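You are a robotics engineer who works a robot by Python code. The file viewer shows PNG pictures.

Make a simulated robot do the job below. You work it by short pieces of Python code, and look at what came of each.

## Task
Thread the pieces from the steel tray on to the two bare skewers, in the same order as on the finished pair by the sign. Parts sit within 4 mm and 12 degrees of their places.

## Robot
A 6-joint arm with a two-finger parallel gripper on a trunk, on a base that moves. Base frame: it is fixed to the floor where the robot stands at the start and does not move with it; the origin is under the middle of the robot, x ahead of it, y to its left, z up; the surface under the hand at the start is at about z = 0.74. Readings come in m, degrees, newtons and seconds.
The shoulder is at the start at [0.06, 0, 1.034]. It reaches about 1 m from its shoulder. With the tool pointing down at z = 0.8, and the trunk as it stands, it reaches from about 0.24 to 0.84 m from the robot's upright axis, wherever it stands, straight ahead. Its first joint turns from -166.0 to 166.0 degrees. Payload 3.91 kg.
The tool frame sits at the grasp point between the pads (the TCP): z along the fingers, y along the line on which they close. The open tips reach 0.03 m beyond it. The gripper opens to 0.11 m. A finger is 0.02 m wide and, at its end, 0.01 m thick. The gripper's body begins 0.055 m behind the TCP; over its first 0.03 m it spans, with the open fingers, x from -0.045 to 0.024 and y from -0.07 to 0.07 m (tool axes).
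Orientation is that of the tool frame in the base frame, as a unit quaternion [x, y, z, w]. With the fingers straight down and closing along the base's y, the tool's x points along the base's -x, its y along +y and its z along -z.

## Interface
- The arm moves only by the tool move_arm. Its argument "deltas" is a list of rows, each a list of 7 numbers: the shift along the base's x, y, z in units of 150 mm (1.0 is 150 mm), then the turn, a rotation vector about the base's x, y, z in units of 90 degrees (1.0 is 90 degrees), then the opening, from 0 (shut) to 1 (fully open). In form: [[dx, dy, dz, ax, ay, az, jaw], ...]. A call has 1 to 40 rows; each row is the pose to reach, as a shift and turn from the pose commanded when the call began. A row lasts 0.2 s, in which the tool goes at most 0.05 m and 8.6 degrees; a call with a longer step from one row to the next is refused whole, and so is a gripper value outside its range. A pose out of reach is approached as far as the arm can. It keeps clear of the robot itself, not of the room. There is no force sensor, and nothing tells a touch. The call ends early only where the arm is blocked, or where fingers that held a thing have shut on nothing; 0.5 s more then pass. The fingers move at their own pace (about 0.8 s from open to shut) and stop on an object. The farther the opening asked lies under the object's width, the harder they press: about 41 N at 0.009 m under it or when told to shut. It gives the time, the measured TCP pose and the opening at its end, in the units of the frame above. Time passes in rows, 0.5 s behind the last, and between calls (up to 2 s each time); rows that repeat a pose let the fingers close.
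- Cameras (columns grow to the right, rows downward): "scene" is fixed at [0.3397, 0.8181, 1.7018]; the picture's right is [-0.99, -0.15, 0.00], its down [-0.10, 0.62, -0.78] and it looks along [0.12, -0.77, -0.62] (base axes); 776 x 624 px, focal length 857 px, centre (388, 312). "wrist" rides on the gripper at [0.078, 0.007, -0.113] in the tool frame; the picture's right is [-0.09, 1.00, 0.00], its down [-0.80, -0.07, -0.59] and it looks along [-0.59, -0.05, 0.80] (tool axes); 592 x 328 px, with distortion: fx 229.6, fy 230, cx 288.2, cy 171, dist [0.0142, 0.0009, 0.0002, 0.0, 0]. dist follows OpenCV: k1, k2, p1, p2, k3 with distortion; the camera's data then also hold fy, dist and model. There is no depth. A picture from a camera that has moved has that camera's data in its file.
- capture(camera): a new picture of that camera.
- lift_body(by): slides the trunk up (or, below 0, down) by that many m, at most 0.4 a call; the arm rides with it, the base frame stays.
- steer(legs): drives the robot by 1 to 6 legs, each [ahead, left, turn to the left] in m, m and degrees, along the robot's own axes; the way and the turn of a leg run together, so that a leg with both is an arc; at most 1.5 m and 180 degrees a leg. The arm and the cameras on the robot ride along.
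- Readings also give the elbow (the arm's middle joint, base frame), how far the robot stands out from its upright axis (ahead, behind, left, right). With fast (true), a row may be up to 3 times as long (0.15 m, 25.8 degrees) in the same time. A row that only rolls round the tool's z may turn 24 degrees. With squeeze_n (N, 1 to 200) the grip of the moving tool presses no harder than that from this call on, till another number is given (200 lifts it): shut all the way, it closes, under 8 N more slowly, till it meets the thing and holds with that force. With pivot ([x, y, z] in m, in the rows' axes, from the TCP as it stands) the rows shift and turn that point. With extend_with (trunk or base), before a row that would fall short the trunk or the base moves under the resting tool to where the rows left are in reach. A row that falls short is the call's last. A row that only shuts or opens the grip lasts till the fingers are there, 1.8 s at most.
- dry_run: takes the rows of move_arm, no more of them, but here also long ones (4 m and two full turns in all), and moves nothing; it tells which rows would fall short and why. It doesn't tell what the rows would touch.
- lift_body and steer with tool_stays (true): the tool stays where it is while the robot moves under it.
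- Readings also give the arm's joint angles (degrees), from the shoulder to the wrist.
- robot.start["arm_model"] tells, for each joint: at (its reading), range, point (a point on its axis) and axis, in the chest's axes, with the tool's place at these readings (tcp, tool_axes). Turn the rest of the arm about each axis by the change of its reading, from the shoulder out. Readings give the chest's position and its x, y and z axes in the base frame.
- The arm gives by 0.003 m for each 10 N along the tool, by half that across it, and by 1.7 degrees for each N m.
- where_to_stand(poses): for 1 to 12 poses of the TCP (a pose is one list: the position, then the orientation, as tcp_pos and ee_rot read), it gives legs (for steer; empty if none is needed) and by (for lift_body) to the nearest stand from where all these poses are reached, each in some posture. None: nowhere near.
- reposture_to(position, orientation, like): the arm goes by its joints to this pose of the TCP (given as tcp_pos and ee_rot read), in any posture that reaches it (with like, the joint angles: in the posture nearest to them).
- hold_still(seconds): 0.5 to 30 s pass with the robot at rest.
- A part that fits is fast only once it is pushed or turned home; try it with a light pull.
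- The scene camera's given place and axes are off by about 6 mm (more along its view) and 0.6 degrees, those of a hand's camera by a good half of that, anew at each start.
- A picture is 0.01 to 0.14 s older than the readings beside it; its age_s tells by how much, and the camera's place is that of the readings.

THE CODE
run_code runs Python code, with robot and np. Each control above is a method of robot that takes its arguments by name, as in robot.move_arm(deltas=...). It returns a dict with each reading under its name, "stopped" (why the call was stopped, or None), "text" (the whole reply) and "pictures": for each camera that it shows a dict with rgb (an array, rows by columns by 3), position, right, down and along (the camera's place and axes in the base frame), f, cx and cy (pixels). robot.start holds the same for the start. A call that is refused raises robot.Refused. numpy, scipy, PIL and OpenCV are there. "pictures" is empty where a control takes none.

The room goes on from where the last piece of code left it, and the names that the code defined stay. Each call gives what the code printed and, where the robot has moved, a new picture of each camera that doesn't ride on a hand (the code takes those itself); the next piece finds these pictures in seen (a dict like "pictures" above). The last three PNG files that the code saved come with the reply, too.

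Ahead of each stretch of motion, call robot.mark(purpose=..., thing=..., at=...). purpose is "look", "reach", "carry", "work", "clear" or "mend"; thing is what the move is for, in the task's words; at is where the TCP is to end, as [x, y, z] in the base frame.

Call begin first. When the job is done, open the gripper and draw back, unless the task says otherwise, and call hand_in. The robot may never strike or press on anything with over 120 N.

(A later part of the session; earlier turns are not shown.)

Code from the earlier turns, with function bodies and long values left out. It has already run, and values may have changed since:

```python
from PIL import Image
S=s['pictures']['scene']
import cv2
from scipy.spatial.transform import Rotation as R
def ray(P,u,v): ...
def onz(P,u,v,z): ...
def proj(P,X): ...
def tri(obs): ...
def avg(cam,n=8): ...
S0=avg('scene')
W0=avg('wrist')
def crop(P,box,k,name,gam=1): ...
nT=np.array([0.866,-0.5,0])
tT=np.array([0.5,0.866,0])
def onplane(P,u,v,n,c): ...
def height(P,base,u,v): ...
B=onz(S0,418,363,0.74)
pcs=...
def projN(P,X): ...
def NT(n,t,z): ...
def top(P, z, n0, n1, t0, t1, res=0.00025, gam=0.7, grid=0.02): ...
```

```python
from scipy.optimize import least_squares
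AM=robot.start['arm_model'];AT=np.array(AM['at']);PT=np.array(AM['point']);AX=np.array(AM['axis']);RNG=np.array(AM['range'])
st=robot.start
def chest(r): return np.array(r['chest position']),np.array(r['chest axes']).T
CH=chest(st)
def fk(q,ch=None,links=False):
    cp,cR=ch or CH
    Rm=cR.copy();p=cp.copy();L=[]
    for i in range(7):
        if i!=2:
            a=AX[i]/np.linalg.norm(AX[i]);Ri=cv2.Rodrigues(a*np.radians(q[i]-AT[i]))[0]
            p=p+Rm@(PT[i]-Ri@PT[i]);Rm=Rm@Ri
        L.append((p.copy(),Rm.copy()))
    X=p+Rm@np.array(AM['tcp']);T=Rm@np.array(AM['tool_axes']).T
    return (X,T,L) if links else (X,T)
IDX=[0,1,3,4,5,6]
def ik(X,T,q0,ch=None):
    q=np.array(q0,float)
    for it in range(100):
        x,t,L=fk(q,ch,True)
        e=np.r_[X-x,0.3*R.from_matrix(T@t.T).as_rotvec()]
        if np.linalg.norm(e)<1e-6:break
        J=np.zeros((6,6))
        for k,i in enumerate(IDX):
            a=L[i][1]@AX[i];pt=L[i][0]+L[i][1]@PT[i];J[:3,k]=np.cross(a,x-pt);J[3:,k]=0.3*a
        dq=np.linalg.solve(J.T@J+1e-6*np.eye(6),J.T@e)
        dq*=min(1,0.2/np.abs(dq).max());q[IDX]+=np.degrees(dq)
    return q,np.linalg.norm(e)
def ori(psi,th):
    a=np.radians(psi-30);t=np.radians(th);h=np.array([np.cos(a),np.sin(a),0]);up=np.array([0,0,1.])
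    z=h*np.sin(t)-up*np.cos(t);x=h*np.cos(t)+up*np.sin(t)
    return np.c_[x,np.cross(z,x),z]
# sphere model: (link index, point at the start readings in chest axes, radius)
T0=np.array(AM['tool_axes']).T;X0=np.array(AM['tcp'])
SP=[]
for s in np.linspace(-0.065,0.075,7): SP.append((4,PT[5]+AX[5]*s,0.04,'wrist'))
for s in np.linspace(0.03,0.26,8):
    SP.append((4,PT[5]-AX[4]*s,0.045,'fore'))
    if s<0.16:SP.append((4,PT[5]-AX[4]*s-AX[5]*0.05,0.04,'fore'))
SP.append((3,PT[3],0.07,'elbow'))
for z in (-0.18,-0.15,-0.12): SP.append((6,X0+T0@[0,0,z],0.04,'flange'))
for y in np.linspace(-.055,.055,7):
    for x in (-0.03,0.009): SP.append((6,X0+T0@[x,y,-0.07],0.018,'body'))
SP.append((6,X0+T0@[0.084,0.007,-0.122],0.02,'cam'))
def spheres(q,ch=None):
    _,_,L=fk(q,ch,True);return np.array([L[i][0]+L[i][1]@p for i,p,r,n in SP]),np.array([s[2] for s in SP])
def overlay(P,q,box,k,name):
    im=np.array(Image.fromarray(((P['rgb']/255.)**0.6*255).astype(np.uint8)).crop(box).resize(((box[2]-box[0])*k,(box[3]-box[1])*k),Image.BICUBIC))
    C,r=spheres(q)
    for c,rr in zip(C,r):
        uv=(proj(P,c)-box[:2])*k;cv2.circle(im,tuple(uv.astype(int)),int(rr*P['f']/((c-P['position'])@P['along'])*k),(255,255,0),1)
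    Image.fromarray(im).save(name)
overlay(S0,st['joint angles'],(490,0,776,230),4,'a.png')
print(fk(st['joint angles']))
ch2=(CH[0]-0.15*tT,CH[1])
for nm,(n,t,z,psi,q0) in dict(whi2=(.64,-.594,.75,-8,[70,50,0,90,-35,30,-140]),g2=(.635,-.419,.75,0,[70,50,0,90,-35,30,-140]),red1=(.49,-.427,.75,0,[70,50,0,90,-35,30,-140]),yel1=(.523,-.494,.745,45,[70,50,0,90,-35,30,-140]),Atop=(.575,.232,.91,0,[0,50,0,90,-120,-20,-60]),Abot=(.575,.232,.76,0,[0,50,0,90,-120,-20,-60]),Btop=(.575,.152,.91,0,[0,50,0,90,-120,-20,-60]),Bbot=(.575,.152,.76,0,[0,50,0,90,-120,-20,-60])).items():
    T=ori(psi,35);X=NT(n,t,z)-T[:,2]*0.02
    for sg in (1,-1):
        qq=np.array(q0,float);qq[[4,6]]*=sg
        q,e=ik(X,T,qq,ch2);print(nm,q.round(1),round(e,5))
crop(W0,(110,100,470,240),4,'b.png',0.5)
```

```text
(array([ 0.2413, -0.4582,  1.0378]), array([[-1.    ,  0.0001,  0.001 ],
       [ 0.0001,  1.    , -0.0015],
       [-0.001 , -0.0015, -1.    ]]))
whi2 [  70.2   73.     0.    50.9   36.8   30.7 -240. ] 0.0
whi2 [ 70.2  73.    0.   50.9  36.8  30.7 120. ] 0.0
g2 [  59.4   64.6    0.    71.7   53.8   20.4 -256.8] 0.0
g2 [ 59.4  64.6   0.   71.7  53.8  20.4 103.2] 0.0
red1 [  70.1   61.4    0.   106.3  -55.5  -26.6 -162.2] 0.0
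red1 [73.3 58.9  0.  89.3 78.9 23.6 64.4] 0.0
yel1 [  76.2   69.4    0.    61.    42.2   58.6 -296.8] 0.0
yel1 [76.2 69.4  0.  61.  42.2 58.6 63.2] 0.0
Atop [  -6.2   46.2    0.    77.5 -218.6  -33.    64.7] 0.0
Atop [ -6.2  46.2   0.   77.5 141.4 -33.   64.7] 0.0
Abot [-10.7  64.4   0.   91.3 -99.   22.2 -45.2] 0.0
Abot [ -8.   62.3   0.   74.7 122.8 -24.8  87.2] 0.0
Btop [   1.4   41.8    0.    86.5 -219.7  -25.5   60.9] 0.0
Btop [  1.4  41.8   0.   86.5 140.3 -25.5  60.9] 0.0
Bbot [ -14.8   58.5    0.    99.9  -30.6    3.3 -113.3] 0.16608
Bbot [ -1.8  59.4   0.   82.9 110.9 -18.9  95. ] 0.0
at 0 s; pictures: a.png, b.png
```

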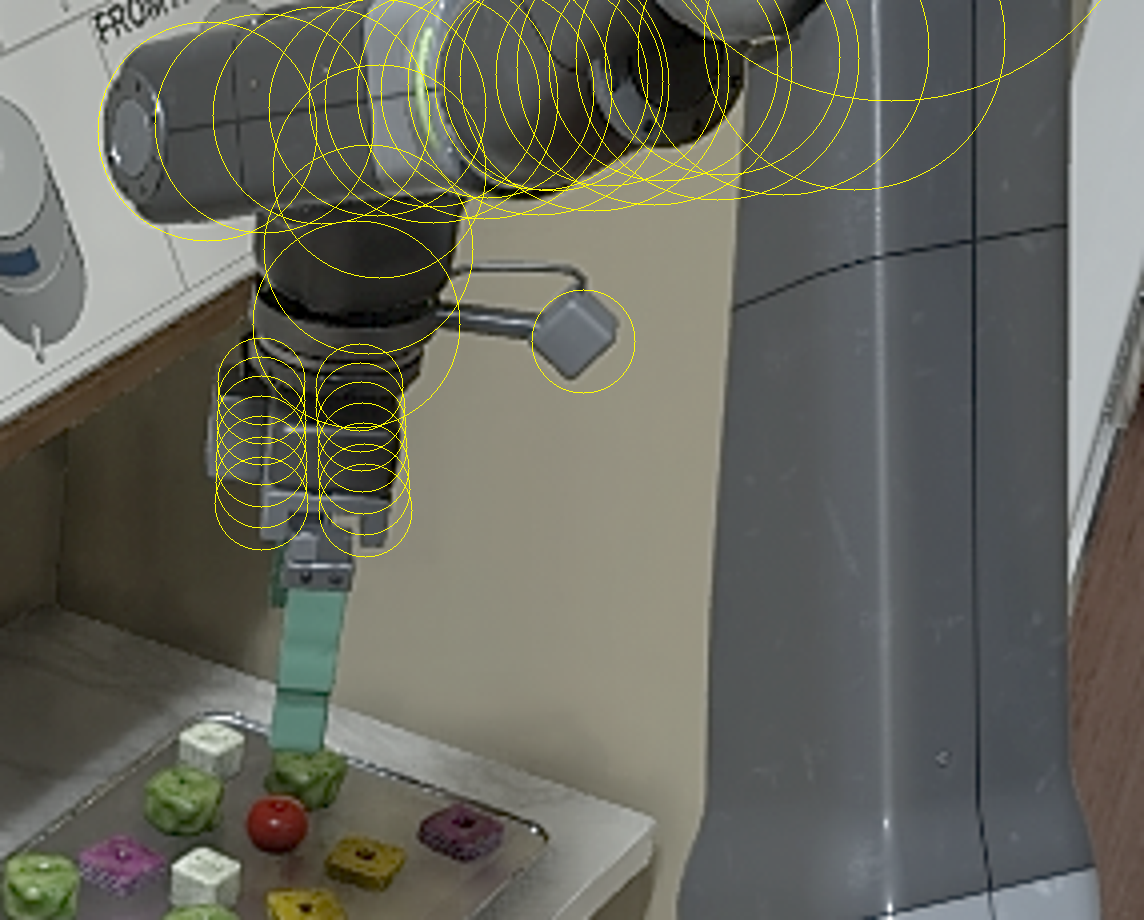

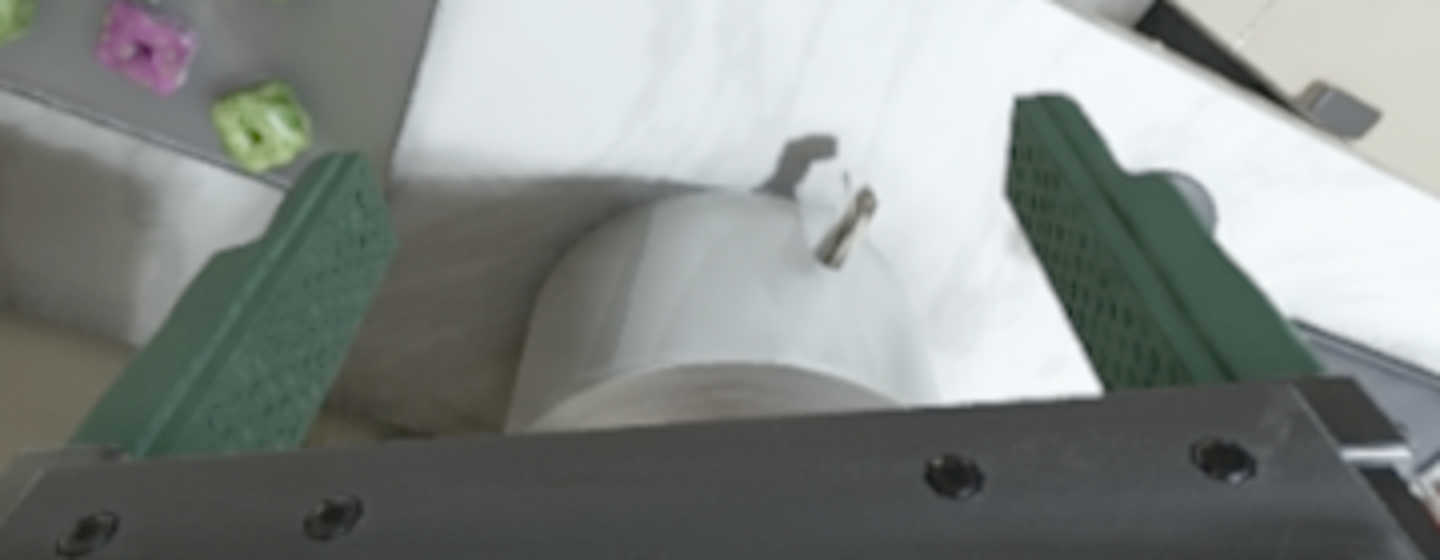

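```python
crop(W0,(0,220,120,328),8,'a.png',0.5)
crop(S0,(375,50,565,135),7,'b.png',0.7)
def nz(P,u,v):
    d=ray(P,u,v);p=P['position'];return np.array([p@nT,p[2]]),np.array([d@nT,d[2]])
def cross2(a,b):
    s=np.linalg.solve(np.c_[a[1],-b[1]],b[0]-a[0]);return a[0]+a[1]*s[0]
print('top edge',cross2(nz(S0,472,118),nz(W0,0,271)),cross2(nz(S0,552,69),nz(W0,70,284)))
print('bottom edge',cross2(nz(S0,472,127),nz(W0,0,243)),cross2(nz(S0,472,127),nz(W0,85,260)))
```

```text
top edge [0.619  1.0467] [0.6163 1.0486]
bottom edge [0.6268 1.022 ] [0.6264 1.0224]
at 0 s; pictures: a.png, b.png
```

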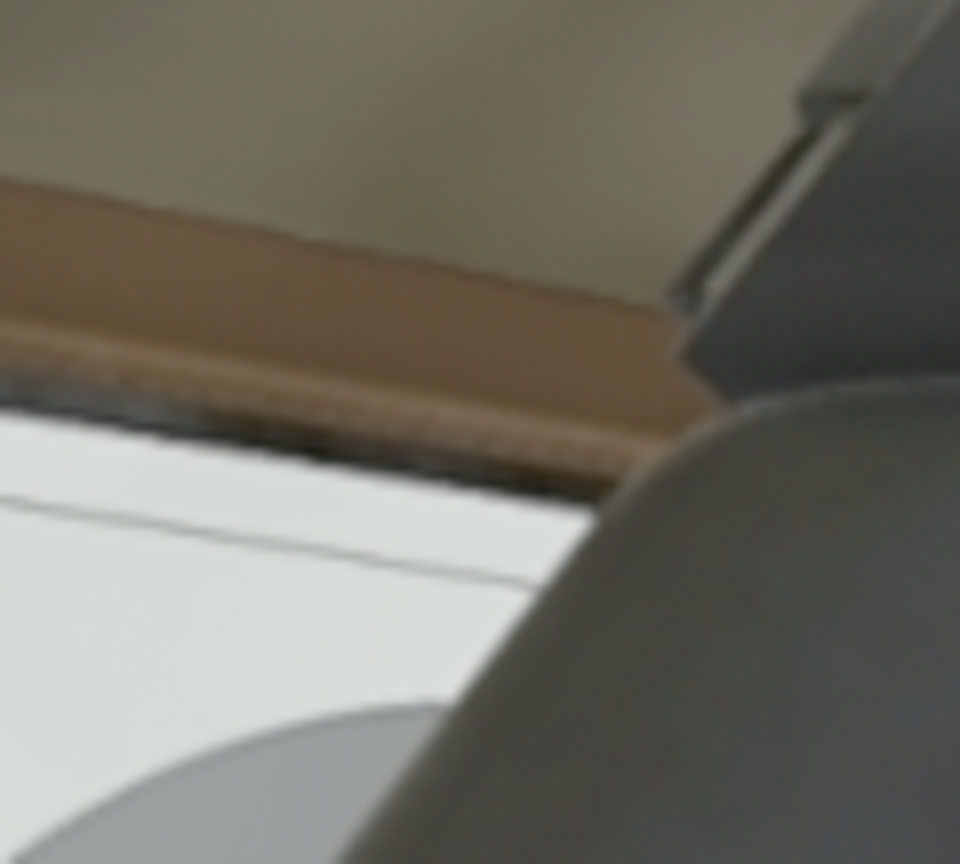

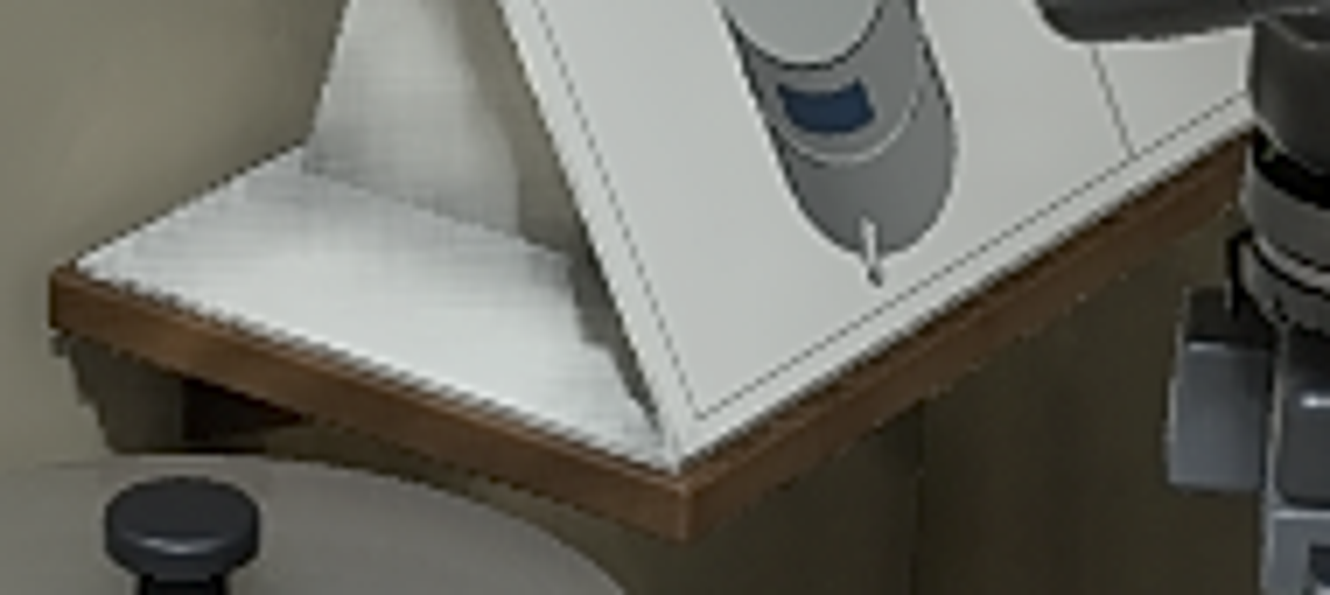

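```python
def toNT(X): X=np.asarray(X);return np.stack([X@nT,X@tT,X[...,2]],-1)
def dbox(C,lo,hi): return np.linalg.norm(np.maximum(np.maximum(np.array(lo)-C,C-np.array(hi)),0),axis=1)
def dcyl(C,n,t,r,z1): return np.hypot(np.maximum(np.hypot(C[:,0]-n,C[:,1]-t)-r,0),np.maximum(C[:,2]-z1,0))
print('tap',toNT(tri([(S0,467,290),(W0,110+865/4,100+198/4)])[0]),toNT(tri([(S0,450,280),(W0,110+830/4,100+262/4)])[0]))
print('filter',toNT([0.518,-0.48,0]),'candle',toNT([0.4534,-0.245,0]),'A',toNT([0.6144,-0.0865,0]),'B',toNT([0.5759,-0.1574,0]))
def clear(q,ch=None,extra=True):
    C,r=spheres(q,ch);names=[s[3] for s in SP]
    X,T=fk(q,ch)
    C=toNT(C)
    D=dict(shelf=dbox(C,[.617,-.75,1.017],[.9,-.27,1.5]),wall=C[:,1]+0.715,filt=dcyl(C,.689,-.157,.12,1.03),tap=dbox(C,[.525,-.185,.7],[.6,-.135,.82]),candle=dcyl(C,.515,.015,.025,.875),A=dcyl(C,.575,.232,.003,.885),B=dcyl(C,.577,.152,.003,.885),table=dbox(C,[.425,-.75,0],[.9,.5,.765]))
    F=toNT(np.array([X+T@[0,y,z] for y in (-.02,.02) for z in (0.02,-0.01,-0.04)]))
    out={k:((d-r).min(),names[np.argmin(d-r)]) for k,d in D.items()}
    out['f_candle']=((dcyl(F,.515,.015,.025,.875)-.022).min(),'finger');out['f_filt']=((dcyl(F,.689,-.157,.12,1.03)-.022).min(),'finger');out['f_tap']=((dbox(F,[.525,-.185,.7],[.6,-.135,.82])-.022).min(),'finger')
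    return out
def worst(o,k=2): return [(a,round(float(b[0]),3),b[1]) for a,b in sorted(o.items(),key=lambda kv:kv[1][0])[:k]]
def flip(q):
    q=q.copy();q[4]-=180;q[5]*=-1;q[6]-=180;return q
for sh,dz in ((0.15,0),(0.15,-0.1)):
  ch2=(CH[0]-sh*tT+[0,0,dz],CH[1]);print(sh,dz)
  for nm,(n,t,z,psi) in dict(whi2=(.64,-.594,.77,-8),g2=(.635,-.419,.77,0),g4=(.587,-.603,.75,0),pur2=(.499,-.615,.745,-10),red1=(.49,-.427,.75,0),yel1=(.523,-.494,.745,45),yel1b=(.523,-.494,.745,-45),Atop=(.575,.232,.91,0),Abot=(.575,.232,.76,0),Btop=(.575,.152,.91,0),Bbot=(.575,.152,.76,0)).items():
    T=ori(psi,35);X=NT(n,t,z)-T[:,2]*0.02
    q,e=ik(X,T,[65,60,0,70,50,30,110] if t<0 else [0,55,0,80,130,-25,70],ch2)
    print(nm,q.round(0),round(e,5),worst(clear(q,ch2)),'| flip',worst(clear(flip(q),ch2)))
```

```text
tap [ 0.5358 -0.1535  0.7829] [ 0.5719 -0.1526  0.7883]
filter [ 0.6886 -0.1567  0.    ] candle [0.5151 0.0145 0.    ] A [0.5753 0.2323 0.    ] B [0.5774 0.1516 0.    ]
0.15 0
whi2 [ 70.  71.   0.  52.  36.  32. 121.] 0.0 [('shelf', 0.014, 'wrist'), ('table', 0.044, 'body')] | flip [('shelf', -0.04, 'wrist'), ('table', 0.107, 'body')]
g2 [ 59.  62.   0.  73.  51.  21. 107.] 0.0 [('shelf', 0.016, 'wrist'), ('table', 0.044, 'body')] | flip [('shelf', -0.04, 'wrist'), ('filt', 0.032, 'body')]
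g4 [ 76.  71.   0.  54.  43.  37. 103.] 0.0 [('table', 0.024, 'body'), ('wall', 0.039, 'body')] | flip [('shelf', -0.037, 'wrist'), ('wall', 0.068, 'body')]
pur2 [82. 67.  0. 66. 52. 29. 96.] 0.0 [('table', 0.019, 'body'), ('wall', 0.036, 'body')] | flip [('shelf', 0.022, 'cam'), ('wall', 0.031, 'body')]
red1 [73. 59.  0. 89. 79. 24. 64.] 0.0 [('table', 0.025, 'body'), ('shelf', 0.153, 'cam')] | flip [('shelf', 0.036, 'cam'), ('table', 0.091, 'body')]
yel1 [76. 69.  0. 61. 42. 59. 63.] 0.0 [('table', 0.019, 'body'), ('wall', 0.077, 'wrist')] | flip [('shelf', -0.018, 'wrist'), ('table', 0.085, 'body')]
yel1b [ 69.  61.   0.  83. 107.  -4.  77.] 0.0 [('table', 0.019, 'body'), ('shelf', 0.121, 'wrist')] | flip [('shelf', 0.044, 'cam'), ('table', 0.091, 'body')]
Atop [ -6.  46.   0.  78. 141. -33.  65.] 0.0 [('A', 0.092, 'body'), ('B', 0.096, 'body')] | flip [('B', 0.132, 'body'), ('A', 0.132, 'body')]
Abot [ -8.  62.   0.  75. 123. -25.  87.] 0.0 [('A', 0.021, 'cam'), ('B', 0.032, 'body')] | flip [('A', 0.011, 'body'), ('B', 0.014, 'body')]
Btop [  1.  42.   0.  86. 140. -25.  61.] 0.0 [('f_candle', 0.09, 'finger'), ('candle', 0.091, 'body')] | flip [('filt', 0.067, 'body'), ('f_filt', 0.085, 'finger')]
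Bbot [ -2.  59.   0.  83. 111. -19.  95.] 0.0 [('B', 0.022, 'cam'), ('A', 0.03, 'body')] | flip [('B', 0.009, 'body'), ('A', 0.013, 'body')]
0.15 -0.1
whi2 [ 70.  62.   0.  54.  30.  38. 129.] 0.0 [('shelf', 0.019, 'wrist'), ('table', 0.044, 'body')] | flip [('shelf', -0.04, 'wrist'), ('table', 0.102, 'body')]
g2 [ 58.  52.   0.  75.  37.  26. 122.] 0.0 [('shelf', 0.025, 'wrist'), ('table', 0.044, 'body')] | flip [('shelf', -0.04, 'wrist'), ('filt', -0.0, 'body')]
g4 [ 75.  62.   0.  57.  38.  42. 111.] 0.0 [('table', 0.024, 'body'), ('wall', 0.039, 'body')] | flip [('shelf', -0.031, 'wrist'), ('wall', 0.085, 'body')]
pur2 [ 81.  56.   0.  69.  42.  34. 107.] 0.0 [('table', 0.019, 'body'), ('wall', 0.036, 'body')] | flip [('shelf', 0.024, 'cam'), ('wall', 0.056, 'body')]
red1 [70. 45.  0. 92. 59. 26. 89.] 0.0 [('table', 0.025, 'body'), ('shelf', 0.153, 'cam')] | flip [('shelf', 0.023, 'cam'), ('table', 0.098, 'body')]
yel1 [76. 59.  0. 63. 39. 65. 69.] 0.0 [('table', 0.019, 'body'), ('wall', 0.071, 'wrist')] | flip [('shelf', -0.009, 'wrist'), ('table', 0.088, 'body')]
yel1b [ 55.  50.   0.  97. -11.  -0. 207.] 0.09333 [('table', 0.006, 'body'), ('filt', 0.107, 'wrist')] | flip [('table', -0.008, 'body'), ('filt', -0.003, 'body')]
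Atop [ -6.  38.   0.  75. 150. -42.  53.] 0.0 [('A', 0.092, 'body'), ('B', 0.096, 'body')] | flip [('B', 0.124, 'body'), ('A', 0.125, 'body')]
Abot [ -7.  51.   0.  77. 136. -29.  72.] 0.0 [('A', 0.021, 'cam'), ('B', 0.032, 'body')] | flip [('B', 0.002, 'body'), ('A', 0.005, 'body')]
Btop [  2.  32.   0.  84. 152. -35.  46.] 0.0 [('f_candle', 0.09, 'finger'), ('candle', 0.091, 'body')] | flip [('filt', 0.046, 'body'), ('f_filt', 0.061, 'finger')]
Bbot [  1.  47.   0.  86. 132. -22.  71.] 0.0 [('B', 0.022, 'cam'), ('A', 0.03, 'body')] | flip [('B', 0.002, 'body'), ('A', 0.051, 'body')]
at 0 s; pictures: none, as the robot has not moved
```

```python
SP=[]
WF=PT[5]+AX[5]*0.065
for s in np.linspace(-0.005,0.07,5): SP.append((4,PT[5]+AX[5]*s,0.042,'wrist'))
for s in np.linspace(0.03,0.33,9): SP.append((4,WF-AX[4]*s,0.042,'fore'))
SP.append((3,PT[3],0.07,'elbow'))
for z in (-0.22,-0.18,-0.15,-0.12): SP.append((6,X0+T0@[0,0,z],0.04,'flange'))
for y in np.linspace(-.055,.055,7):
    for x in (-0.03,0.009): SP.append((6,X0+T0@[x,y,-0.07],0.018,'body'))
SP.append((6,X0+T0@[0.084,0.007,-0.122],0.02,'cam'))
overlay(S0,st['joint angles'],(490,0,776,230),4,'a.png')
def jac(q,ch=None):
    x,t,L=fk(q,ch,True);J=np.zeros((6,6))
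    for k,i in enumerate(IDX):
        a=L[i][1]@AX[i];pt=L[i][0]+L[i][1]@PT[i];J[:3,k]=np.cross(a,x-pt);J[3:,k]=0.3*a
    return J
def sing(q):
    J=jac(q);return round(float(np.sign(np.linalg.det(J))*np.linalg.svd(J)[1][-1]),4)
def allik(X,T,ch,n=40):
    rng=np.random.default_rng(0);out=[]
    az=-np.degrees(np.arctan2(X[1]-ch[0][1],X[0]-ch[0][0]-.06))
    for i in range(n):
        q,e=ik(X,T,[az,50,0,85,rng.uniform(-180,180),rng.uniform(-70,70),rng.uniform(-180,180)],ch)
        q=(q+180)%360-180
        if e<1e-5 and q[3]>0 and abs(q[0]-az)<60 and not any(np.abs(q-o).max()<1 for o in out):out.append(q)
    return out
print('start',sing(st['joint angles']))
ch2=(CH[0]-0.15*tT,CH[1])
for nm,(n,t,z,psi) in dict(whi2=(.64,-.594,.77,-8),g2=(.635,-.419,.77,0),red1=(.49,-.427,.75,0),mid1=(.46,-.27,.88,0),mid2=(.46,-.12,.9,0),mid3=(.48,0.02,.92,0),Atop=(.575,.232,.91,0),Abot=(.575,.232,.76,0),Bbot=(.575,.152,.76,0)).items():
    T=ori(psi,35);X=NT(n,t,z)-T[:,2]*0.02
    print(nm)
    for q in allik(X,T,ch2):print('   ',q.round(0),sing(q),worst(clear(q,ch2)))
```

```text
start 0.151
whi2
    [  78.   73.    0.   64. -124.  -26.  -88.] -0.0499 [('table', 0.044, 'body'), ('wall', 0.055, 'body')]
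    [ 70.  71.   0.  52.  36.  32. 121.] 0.0884 [('shelf', 0.017, 'wrist'), ('table', 0.044, 'body')]
g2
    [  62.   64.    0.   88.  -80.  -18. -128.] -0.0378 [('table', 0.044, 'body'), ('shelf', 0.062, 'cam')]
    [ 59.  62.   0.  73.  51.  21. 107.] 0.0583 [('shelf', 0.019, 'wrist'), ('table', 0.044, 'body')]
red1
    [  70.   61.    0.  106.  -55.  -27. -162.] -0.061 [('table', 0.025, 'body'), ('shelf', 0.153, 'cam')]
    [73. 59.  0. 89. 79. 24. 64.] 0.0543 [('table', 0.025, 'body'), ('shelf', 0.153, 'cam')]
mid1
    [  49.   36.    0.  126.  -34.  -19. -163.] -0.0456 [('f_tap', 0.088, 'finger'), ('f_filt', 0.105, 'finger')]
    [ 55.  33.   0. 110.  75.  15.  84.] 0.0321 [('f_tap', 0.088, 'finger'), ('f_filt', 0.105, 'finger')]
mid2
mid3
    [ 12.  28.   0. 110. 130. -13.  64.] -0.0337 [('f_candle', 0.025, 'finger'), ('candle', 0.115, 'body')]
    [  12.   31.    0.  125. -131.   13.  -34.] 0.0304 [('f_candle', 0.025, 'finger'), ('candle', 0.115, 'body')]
Atop
    [ -6.  46.   0.  78. 141. -33.  65.] -0.0889 [('A', 0.092, 'body'), ('B', 0.096, 'body')]
    [-15.  48.   0.  91. -60.  28. -83.] 0.0545 [('A', 0.092, 'body'), ('B', 0.096, 'body')]
Abot
    [ -8.  62.   0.  75. 123. -25.  87.] -0.0653 [('A', 0.021, 'cam'), ('B', 0.032, 'body')]
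    [-11.  64.   0.  91. -99.  22. -45.] 0.0453 [('A', 0.021, 'cam'), ('B', 0.032, 'body')]
Bbot
    [ -2.  59.   0.  83. 111. -19.  95.] -0.0473 [('B', 0.022, 'cam'), ('A', 0.03, 'body')]
    [  -0.   62.    0.   99. -125.   21.  -28.] 0.0497 [('B', 0.022, 'cam'), ('A', 0.03, 'body')]
at 0 s; pictures: a.png
```

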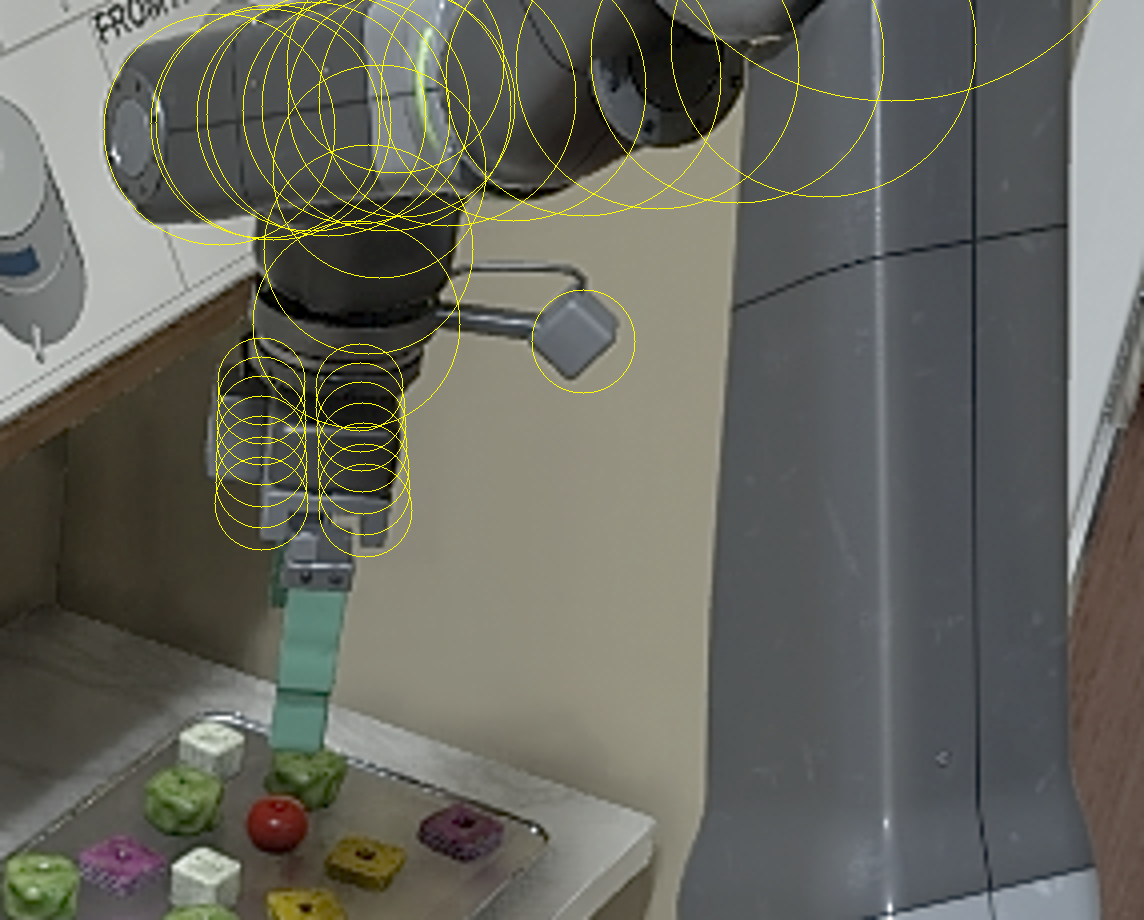

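```python
PC=dict(red1=(.4907,-.4274),yel1=(.5231,-.4937),yel2=(.5253,-.5603),pur1=(.6211,-.4744),pur2=(.497,-.615),whi1=(.5734,-.4783),whi2=(.6399,-.5937),red2=(.5754,-.5537),g1=(.5465,-.4297),g2=(.6348,-.419),g3=(.6252,-.5411),g4=(.5869,-.6033))
def ikpath(X,psi,th,ch,q0=None):
    # follow from an upright hand at the same place (same posture family as the start)
    az=-np.degrees(np.arctan2(X[1]-ch[0][1],X[0]-ch[0][0]-.06))
    T=ori(psi,th);Wc=X-T[:,2]*0.205
    j6=((-(psi-30)+180-az)+180)%360-180
    q=[az,55,0,75,0,50,j6]
    for a in np.linspace(0,1,5):
        Ta=ori(psi,th*a);q,e=ik(Wc+Ta[:,2]*0.205,Ta,q,ch)
    return q,e
def inrange(q): return np.all((q>=RNG[:,0]-1e-6)&(q<=RNG[:,1]+1e-6))
for sh,dn,dz in ((0.15,0.0,-0.05),):
  ch2=(CH[0]-sh*tT+dn*nT+[0,0,dz],CH[1]);print(sh,dn,dz)
  for nm,(n,t) in PC.items():
    s=nm+': '
    for psi in (-150,-135,-120,-105,-90,-75,-10,0,20,45,70,90):
        T=ori(psi,35);X=NT(n,t,.77)-T[:,2]*0.02
        q,e=ikpath(X,psi,35,ch2);o=clear(q,ch2);o.pop('table');w_=worst(o,1)[0]
        if e<1e-5 and inrange(q) and w_[1]>0.005: s+=f'{psi}:{w_[0][:2]}{int(w_[1]*1000)}/s{int(sing(q)*1000)}  '
    print(s)
  for nm,(n,t) in dict(A=(.575,.232),B=(.577,.152)).items():
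    for psi in (-30,-90,-135,180,165,140):
      for z in (.76,.92):
        T=ori(psi,35);X=NT(n,t,z)-T[:,2]*0.02
        q,e=ikpath(X,psi,35,ch2);print(nm,psi,z,q.round(0),e<1e-5,sing(q),worst(clear(q,ch2),3))
```

```text
0.15 0.0 -0.05
red1: -120:fi25/s111  -105:fi53/s86  -90:fi79/s63  -75:fi108/s51  -10:sh142/s42  0:sh142/s60  20:sh139/s98  45:sh119/s142  70:sh76/s152  90:sh40/s146  
yel1: -150:sh10/s123  -135:sh10/s123  -120:sh16/s112  -105:sh37/s90  -90:sh67/s65  -75:sh96/s46  -10:sh116/s57  0:sh115/s77  20:sh112/s115  45:wa84/s144  70:sh47/s135  90:sh13/s123  
yel2: -150:sh10/s111  -135:sh10/s116  -120:sh15/s109  -105:sh35/s89  -90:sh65/s64  -75:sh94/s41  -10:wa90/s74  0:wa82/s94  20:wa59/s129  45:wa17/s133  
pur1: -75:sh19/s61  -10:sh34/s58  0:sh34/s77  20:sh27/s115  
pur2: -150:sh10/s106  -135:sh15/s112  -120:sh32/s105  -105:sh58/s84  -90:sh90/s58  -75:wa90/s35  -10:wa36/s88  0:wa27/s107  
whi1: -105:sh11/s101  -90:sh27/s76  -75:sh53/s52  -10:sh75/s55  0:sh77/s74  20:sh70/s113  45:sh43/s139  
whi2: -135:sh10/s50  -120:sh7/s81  -105:sh10/s93  -90:sh10/s86  -75:sh12/s65  -10:sh19/s92  0:sh19/s108  20:sh12/s116  
red2: -135:sh6/s105  -120:sh10/s109  -105:sh11/s98  -90:sh25/s75  -75:sh52/s49  -10:sh74/s75  0:sh76/s94  20:wa66/s127  45:wa24/s124  
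g1: -105:fi6/s98  -90:fi36/s73  -75:fi66/s52  -10:sh98/s43  0:sh97/s61  20:sh95/s100  45:sh67/s141  70:sh26/s143  
g2: -10:sh26/s46  0:sh23/s65  20:sh15/s103  
g3: -150:sh10/s61  -105:sh10/s101  -90:sh10/s85  -75:sh17/s60  -10:sh30/s76  0:sh31/s94  20:sh24/s124  
g4: -150:sh10/s62  -135:sh10/s87  -120:sh10/s100  -105:sh10/s97  -90:sh19/s78  -75:sh43/s52  -10:wa47/s89  0:wa39/s107  20:wa16/s124  
A -30 0.76 [-19.  63.   0.  79. -53.  45. -59.] True 0.0891 [('A', 0.021, 'cam'), ('table', 0.034, 'body'), ('B', 0.066, 'body')]
A -30 0.92 [-20.  48.   0.  76. -42.  58. -76.] True 0.1148 [('A', 0.099, 'body'), ('B', 0.124, 'body'), ('f_candle', 0.164, 'finger')]
A -90 0.76 [-17.  76.   0.  43. -23.  88. -36.] True 0.1075 [('A', 0.021, 'cam'), ('table', 0.034, 'body'), ('B', 0.078, 'cam')]
A -90 0.92 [-17.  64.   0.  40. -23. 102. -42.] True 0.1074 [('A', 0.099, 'body'), ('B', 0.148, 'body'), ('f_candle', 0.179, 'finger')]
A -135 0.76 [-11.  83.   0.  23.  -3. 109.  -4.] True 0.0816 [('A', 0.021, 'cam'), ('table', 0.034, 'body'), ('B', 0.078, 'body')]
A -135 0.92 [-11.  73.   0.  19.  -3. 123.  -5.] True 0.077 [('A', 0.099, 'body'), ('B', 0.131, 'body'), ('f_candle', 0.174, 'finger')]
A 180 0.76 [ -3.  79.   0.  27.  19. 103.  33.] True 0.0958 [('A', 0.021, 'cam'), ('B', 0.028, 'body'), ('table', 0.034, 'body')]
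A 180 0.92 [ -3.  68.   0.  24.  20. 117.  38.] True 0.0927 [('A', 0.099, 'body'), ('B', 0.1, 'body'), ('f_candle', 0.164, 'finger')]
A 165 0.76 [-1. 76.  0. 34. 24. 96. 43.] True 0.1073 [('B', 0.01, 'body'), ('A', 0.021, 'cam'), ('table', 0.034, 'body')]
A 165 0.92 [ -1.  65.   0.  31.  26. 109.  49.] True 0.1052 [('B', 0.089, 'body'), ('A', 0.099, 'body'), ('f_candle', 0.164, 'finger')]
A 140 0.76 [ 2. 70.  0. 46. 33. 81. 58.] True 0.1267 [('B', -0.011, 'body'), ('A', 0.021, 'cam'), ('table', 0.034, 'body')]
A 140 0.92 [ 2. 58.  0. 43. 32. 93. 66.] True 0.1256 [('B', 0.076, 'body'), ('A', 0.099, 'body'), ('candle', 0.144, 'body')]
B -30 0.76 [-12.  59.   0.  91. -64.  37. -53.] True 0.0723 [('A', -0.007, 'body'), ('B', 0.021, 'cam'), ('table', 0.034, 'body')]
B -30 0.92 [-14.  43.   0.  87. -46.  50. -76.] True 0.1039 [('A', 0.08, 'body'), ('f_candle', 0.093, 'finger'), ('B', 0.099, 'body')]
B -90 0.76 [-12.  70.   0.  58. -26.  79. -37.] True 0.1247 [('A', -0.04, 'flange'), ('B', 0.021, 'cam'), ('table', 0.034, 'body')]
B -90 0.92 [-13.  57.   0.  56. -25.  93. -43.] True 0.1285 [('A', 0.074, 'body'), ('B', 0.099, 'body'), ('f_candle', 0.105, 'finger')]
B -135 0.76 [-6. 76.  0. 39. -5. 99. -8.] True 0.1095 [('A', -0.01, 'body'), ('B', 0.021, 'cam'), ('table', 0.034, 'body')]
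B -135 0.92 [ -6.  64.   0.  37.  -6. 114. -10.] True 0.1098 [('A', 0.075, 'body'), ('B', 0.099, 'body'), ('f_candle', 0.106, 'finger')]
B 180 0.76 [ 2. 74.  0. 39. 16. 98. 26.] True 0.1146 [('B', 0.021, 'cam'), ('A', 0.032, 'body'), ('table', 0.034, 'body')]
B 180 0.92 [  2.  63.   0.  36.  17. 112.  30.] True 0.1143 [('f_candle', 0.094, 'finger'), ('B', 0.099, 'body'), ('A', 0.103, 'body')]
B 165 0.76 [ 5. 72.  0. 43. 22. 93. 36.] True 0.1219 [('B', 0.021, 'cam'), ('table', 0.034, 'body'), ('A', 0.049, 'body')]
B 165 0.92 [  5.  60.   0.  40.  23. 107.  41.] True 0.1218 [('f_candle', 0.093, 'finger'), ('B', 0.099, 'body'), ('filt', 0.104, 'body')]
B 140 0.76 [ 8. 68.  0. 52. 31. 80. 51.] True 0.1359 [('B', 0.021, 'cam'), ('table', 0.034, 'body'), ('candle', 0.047, 'body')]
B 140 0.92 [ 8. 55.  0. 50. 30. 93. 59.] True 0.1363 [('filt', 0.083, 'wrist'), ('f_candle', 0.093, 'finger'), ('B', 0.099, 'body')]
at 0 s; pictures: none, as the robot has not moved
```

```python
for u,v in ((277,377),(329,326),(254,367)):print(toNT(onz(S0,u,v,0.732)))
m=(onz(S0,277,377,.732)+onz(S0,254,367,.732))/2;print(toNT(m),height(S0,m,260,331))
for sh,dn,dz in ((0.15,0.0,0),(0.12,0.0,0),(0.10,0.04,0),(0.13,0.04,0),(0.13,0.07,0),(0.10,0.07,0),(0.10,0.07,-0.05)):
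  ch2=(CH[0]-sh*tT+dn*nT+[0,0,dz],CH[1]);print(sh,dn,dz)
  for nm,(n,t,z,psi) in dict(A=(.575,.232,.915,180),whi2=(*PC['whi2'],.755,-8),pur1=(*PC['pur1'],.75,-7),g2=(*PC['g2'],.755,0),g2n=(*PC['g2'],.755,-60),g3=(*PC['g3'],.755,-75),g4=(*PC['g4'],.755,-85),pur2=(*PC['pur2'],.75,-105),yel1=(*PC['yel1'],.75,-135),yel2=(*PC['yel2'],.75,-87)).items():
        T=ori(psi,35);X=NT(n,t,z)-T[:,2]*0.02
        q,e=ikpath(X,psi,35,ch2);o=clear(q,ch2);o.pop('table');print('  ',nm,q.round(0),e<1e-5,sing(q),worst(o,2))
```

```text
[0.6802 0.1828 0.732 ]
[0.7017 0.0302 0.732 ]
[0.7276 0.1894 0.732 ]
[0.7039 0.1861 0.732 ] (np.float64(0.8209999999999866), np.float64(0.4859857122036597))
0.15 0.0 0
   A [ -3.  71.   0.  27.  20. 111.  35.] True 0.0967 [('A', 0.095, 'body'), ('B', 0.097, 'body')]
   whi2 [ 70.  72.   0.  51.  36.  31. 120.] True 0.0863 [('shelf', 0.025, 'wrist'), ('wall', 0.055, 'body')]
   pur1 [ 63.  65.   0.  70.  50.  19. 110.] True 0.0547 [('shelf', 0.039, 'wrist'), ('filt', 0.14, 'body')]
   g2 [ 59.  64.   0.  72.  53.  21. 104.] True 0.0565 [('shelf', 0.026, 'wrist'), ('filt', 0.091, 'body')]
   g2n [ 50.  66.   0.  87. -93.  22. -52.] True 0.0427 [('filt', 0.028, 'wrist'), ('shelf', 0.043, 'flange')]
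   g3 [ 56.  71.   0.  72. -66.  28. -74.] True 0.0525 [('shelf', 0.031, 'flange'), ('filt', 0.087, 'wrist')]
   g4 [ 61.  73.   0.  67. -60.  32. -76.] True 0.0612 [('shelf', 0.038, 'flange'), ('wall', 0.104, 'cam')]
   pur2 [ 65.  71.   0.  74. -59.  39. -61.] True 0.0749 [('shelf', 0.07, 'flange'), ('wall', 0.094, 'cam')]
   yel1 [ 52.  73.   0.  66. -37.  62. -44.] True 0.1173 [('shelf', 0.03, 'flange'), ('filt', 0.037, 'wrist')]
   yel2 [ 63.  68.   0.  84. -79.  28. -54.] True 0.0537 [('shelf', 0.081, 'flange'), ('wall', 0.147, 'cam')]
0.12 0.0 0
   A [ -1.  69.   0.  32.  18. 109.  33.] True 0.1058 [('A', 0.095, 'body'), ('B', 0.097, 'body')]
   whi2 [ 72.  75.   0.  46.  35.  34. 121.] True 0.0942 [('shelf', 0.025, 'wrist'), ('wall', 0.055, 'body')]
   pur1 [ 66.  67.   0.  66.  47.  22. 111.] True 0.062 [('shelf', 0.04, 'wrist'), ('filt', 0.14, 'body')]
   g2 [ 62.  65.   0.  69.  50.  23. 105.] True 0.0635 [('shelf', 0.026, 'wrist'), ('filt', 0.091, 'body')]
   g2n [ 53.  67.   0.  84. -92.  20. -56.] True 0.0399 [('filt', 0.028, 'wrist'), ('shelf', 0.043, 'flange')]
   g3 [ 59.  72.   0.  68. -63.  28. -80.] True 0.0524 [('shelf', 0.031, 'flange'), ('filt', 0.08, 'wrist')]
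   g4 [ 63.  74.   0.  63. -57.  33. -82.] True 0.0622 [('shelf', 0.038, 'flange'), ('wall', 0.104, 'cam')]
   pur2 [ 67.  72.   0.  69. -57.  39. -66.] True 0.0757 [('shelf', 0.07, 'flange'), ('wall', 0.094, 'cam')]
   yel1 [ 54.  74.   0.  62. -37.  63. -47.] True 0.1148 [('shelf', 0.03, 'flange'), ('filt', 0.036, 'wrist')]
   yel2 [ 65.  69.   0.  81. -76.  28. -59.] True 0.0526 [('shelf', 0.081, 'flange'), ('filt', 0.146, 'wrist')]
0.1 0.04 0
   A [ -1.  63.   0.  46.  18. 102.  30.] True 0.1285 [('A', 0.095, 'body'), ('B', 0.097, 'body')]
   whi2 [ 76.  73.   0.  49.  38.  35. 115.] True 0.0954 [('shelf', 0.022, 'wrist'), ('wall', 0.055, 'body')]
   pur1 [ 70.  66.   0.  69.  52.  23. 103.] True 0.0641 [('shelf', 0.038, 'wrist'), ('filt', 0.14, 'body')]
   g2 [66. 64.  0. 72. 55. 24. 96.] True 0.0653 [('shelf', 0.024, 'wrist'), ('filt', 0.091, 'body')]
   g2n [  59.   65.    0.   90. -108.   18.  -45.] True 0.0403 [('filt', 0.027, 'wrist'), ('shelf', 0.043, 'flange')]
   g3 [ 63.  71.   0.  74. -71.  24. -74.] True 0.0445 [('shelf', 0.031, 'flange'), ('filt', 0.086, 'wrist')]
   g4 [ 67.  72.   0.  68. -62.  29. -79.] True 0.0539 [('shelf', 0.038, 'flange'), ('wall', 0.104, 'cam')]
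   pur2 [ 71.  71.   0.  73. -62.  36. -64.] True 0.0683 [('shelf', 0.07, 'flange'), ('wall', 0.094, 'cam')]
   yel1 [ 58.  72.   0.  68. -40.  58. -46.] True 0.1134 [('shelf', 0.03, 'flange'), ('filt', 0.037, 'wrist')]
   yel2 [ 70.  67.   0.  85. -85.  25. -54.] True 0.0478 [('shelf', 0.081, 'flange'), ('wall', 0.147, 'cam')]
0.13 0.04 0
   A [ -4.  64.   0.  42.  19. 104.  33.] True 0.1222 [('A', 0.095, 'body'), ('B', 0.097, 'body')]
   whi2 [ 74.  71.   0.  54.  40.  32. 114.] True 0.0876 [('shelf', 0.022, 'wrist'), ('wall', 0.055, 'body')]
   pur1 [ 68.  64.   0.  73.  55.  21. 100.] True 0.0568 [('shelf', 0.037, 'wrist'), ('filt', 0.14, 'body')]
   g2 [64. 63.  0. 75. 59. 22. 94.] True 0.0583 [('shelf', 0.024, 'wrist'), ('filt', 0.091, 'body')]
   g2n [  56.   65.    0.   92. -109.   20.  -41.] True 0.0437 [('filt', 0.027, 'wrist'), ('shelf', 0.043, 'flange')]
   g3 [ 61.  69.   0.  78. -76.  24. -67.] True 0.0454 [('shelf', 0.031, 'flange'), ('filt', 0.094, 'wrist')]
   g4 [ 65.  71.   0.  73. -67.  28. -72.] True 0.0531 [('shelf', 0.038, 'flange'), ('wall', 0.104, 'cam')]
   pur2 [ 69.  69.   0.  78. -65.  35. -58.] True 0.0673 [('shelf', 0.07, 'flange'), ('wall', 0.094, 'cam')]
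   yel1 [ 55.  71.   0.  72. -40.  58. -43.] True 0.1148 [('shelf', 0.03, 'flange'), ('filt', 0.038, 'wrist')]
   yel2 [ 68.  66.   0.  89. -89.  26. -48.] True 0.0498 [('shelf', 0.081, 'flange'), ('wall', 0.147, 'cam')]
0.13 0.07 0
   A [ -5.  61.   0.  49.  19. 100.  33.] True 0.1334 [('A', 0.095, 'body'), ('B', 0.097, 'body')]
   whi2 [ 76.  69.   0.  58.  43.  31. 108.] True 0.0854 [('shelf', 0.02, 'wrist'), ('wall', 0.055, 'body')]
   pur1 [71. 63.  0. 76. 61. 21. 92.] True 0.0558 [('shelf', 0.037, 'wrist'), ('filt', 0.14, 'body')]
   g2 [67. 61.  0. 79. 64. 22. 86.] True 0.057 [('shelf', 0.024, 'wrist'), ('filt', 0.091, 'body')]
   g2n [  59.   63.    0.   96. -120.   20.  -32.] True 0.0477 [('filt', 0.026, 'wrist'), ('shelf', 0.043, 'flange')]
   g3 [ 64.  67.   0.  83. -87.  22. -58.] True 0.0429 [('shelf', 0.031, 'flange'), ('filt', 0.104, 'wrist')]
   g4 [ 68.  69.   0.  79. -75.  26. -65.] True 0.0481 [('shelf', 0.038, 'flange'), ('wall', 0.104, 'cam')]
   pur2 [ 72.  68.   0.  83. -71.  33. -53.] True 0.0619 [('shelf', 0.07, 'flange'), ('wall', 0.094, 'cam')]
   yel1 [ 57.  69.   0.  78. -42.  54. -40.] True 0.1111 [('shelf', 0.026, 'fore'), ('filt', 0.039, 'wrist')]
   yel2 [ 71.  65.   0.  93. -99.  25. -40.] True 0.0497 [('shelf', 0.081, 'flange'), ('wall', 0.147, 'cam')]
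0.1 0.07 0
   A [-3. 59.  0. 53. 18. 98. 31.] True 0.139 [('A', 0.095, 'body'), ('B', 0.097, 'body')]
   whi2 [ 78.  72.   0.  53.  41.  34. 110.] True 0.0933 [('shelf', 0.021, 'wrist'), ('wall', 0.055, 'body')]
   pur1 [73. 64.  0. 73. 56. 24. 96.] True 0.0629 [('shelf', 0.037, 'wrist'), ('filt', 0.14, 'body')]
   g2 [69. 62.  0. 76. 60. 25. 89.] True 0.0639 [('shelf', 0.024, 'wrist'), ('filt', 0.091, 'body')]
   g2n [  62.   64.    0.   94. -120.   18.  -35.] True 0.044 [('filt', 0.027, 'wrist'), ('shelf', 0.043, 'flange')]
   g3 [ 66.  69.   0.  80. -82.  22. -65.] True 0.0408 [('shelf', 0.031, 'flange'), ('filt', 0.096, 'wrist')]
   g4 [ 70.  71.   0.  74. -70.  26. -72.] True 0.0479 [('shelf', 0.038, 'flange'), ('wall', 0.104, 'cam')]
   pur2 [ 74.  69.   0.  78. -68.  33. -59.] True 0.0625 [('shelf', 0.07, 'flange'), ('wall', 0.094, 'cam')]
   yel1 [ 59.  70.   0.  74. -43.  55. -43.] True 0.1105 [('shelf', 0.026, 'fore'), ('filt', 0.038, 'wrist')]
   yel2 [ 73.  66.   0.  89. -95.  24. -46.] True 0.0469 [('shelf', 0.081, 'flange'), ('wall', 0.147, 'cam')]
0.1 0.07 -0.05
   A [ -3.  56.   0.  51.  19. 103.  32.] True 0.1384 [('A', 0.095, 'body'), ('B', 0.097, 'body')]
   whi2 [ 78.  67.   0.  55.  38.  37. 114.] True 0.1 [('shelf', 0.022, 'wrist'), ('wall', 0.055, 'body')]
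   pur1 [ 72.  58.   0.  75.  50.  25. 103.] True 0.069 [('shelf', 0.038, 'wrist'), ('filt', 0.14, 'body')]
   g2 [68. 57.  0. 78. 53. 26. 98.] True 0.07 [('shelf', 0.024, 'wrist'), ('filt', 0.091, 'body')]
   g2n [  60.   58.    0.   96. -107.   17.  -47.] True 0.0378 [('filt', 0.027, 'wrist'), ('shelf', 0.043, 'flange')]
   g3 [ 64.  63.   0.  81. -71.  23. -76.] True 0.0435 [('shelf', 0.031, 'flange'), ('filt', 0.084, 'wrist')]
   g4 [ 69.  65.   0.  75. -62.  28. -81.] True 0.0532 [('shelf', 0.038, 'flange'), ('wall', 0.104, 'cam')]
   pur2 [ 73.  64.   0.  79. -62.  35. -66.] True 0.0681 [('shelf', 0.07, 'flange'), ('wall', 0.094, 'cam')]
   yel1 [ 59.  65.   0.  76. -41.  58. -47.] True 0.1167 [('shelf', 0.03, 'fore'), ('filt', 0.036, 'wrist')]
   yel2 [ 72.  60.   0.  91. -84.  24. -57.] True 0.0461 [('shelf', 0.081, 'flange'), ('wall', 0.147, 'cam')]
at 0 s; pictures: none, as the robot has not moved
```

```python
robot.mark(purpose='reach',thing='pieces on the steel tray',at=[0.192,-0.604,1.035])
r=robot.steer(legs=[[-0.049,-0.145,0]])
print(r['text'])
last=r;CH=chest(r)
W1=avg('wrist',4)
crop(W1,(0,0,592,328),2,'a.png',0.7)
Image.fromarray(top(W1,0.748,0.44,0.69,-0.66,-0.37)).save('b.png')
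```

```text
t: 1.7
tcp_pos: [0.1936, -0.6012, 1.0362]
ee_rot: [-0.003, 1.0, 0.001, 0.0]
grip_width: 0.1099
joint angles: [60.9, 30.8, 0.0, 82.4, 0.0, 66.9, -60.9]
elbow: [0.0984, -0.2949, 1.4299]
trunk travel left (down, up): [-0.449, 0.091]
robot x, y, heading: [-0.048, -0.1434, 0.4]
stands out: [0.35, 0.28, 0.28, 0.53]
chest position: [-0.0487, -0.1445, 1.0333]
chest axes: [[1.0, 0.0048, -0.0002], [-0.0048, 1.0, 0.0016], [0.0002, -0.0016, 1.0]]
at 2 s; pictures: scene, a.png, b.png
```

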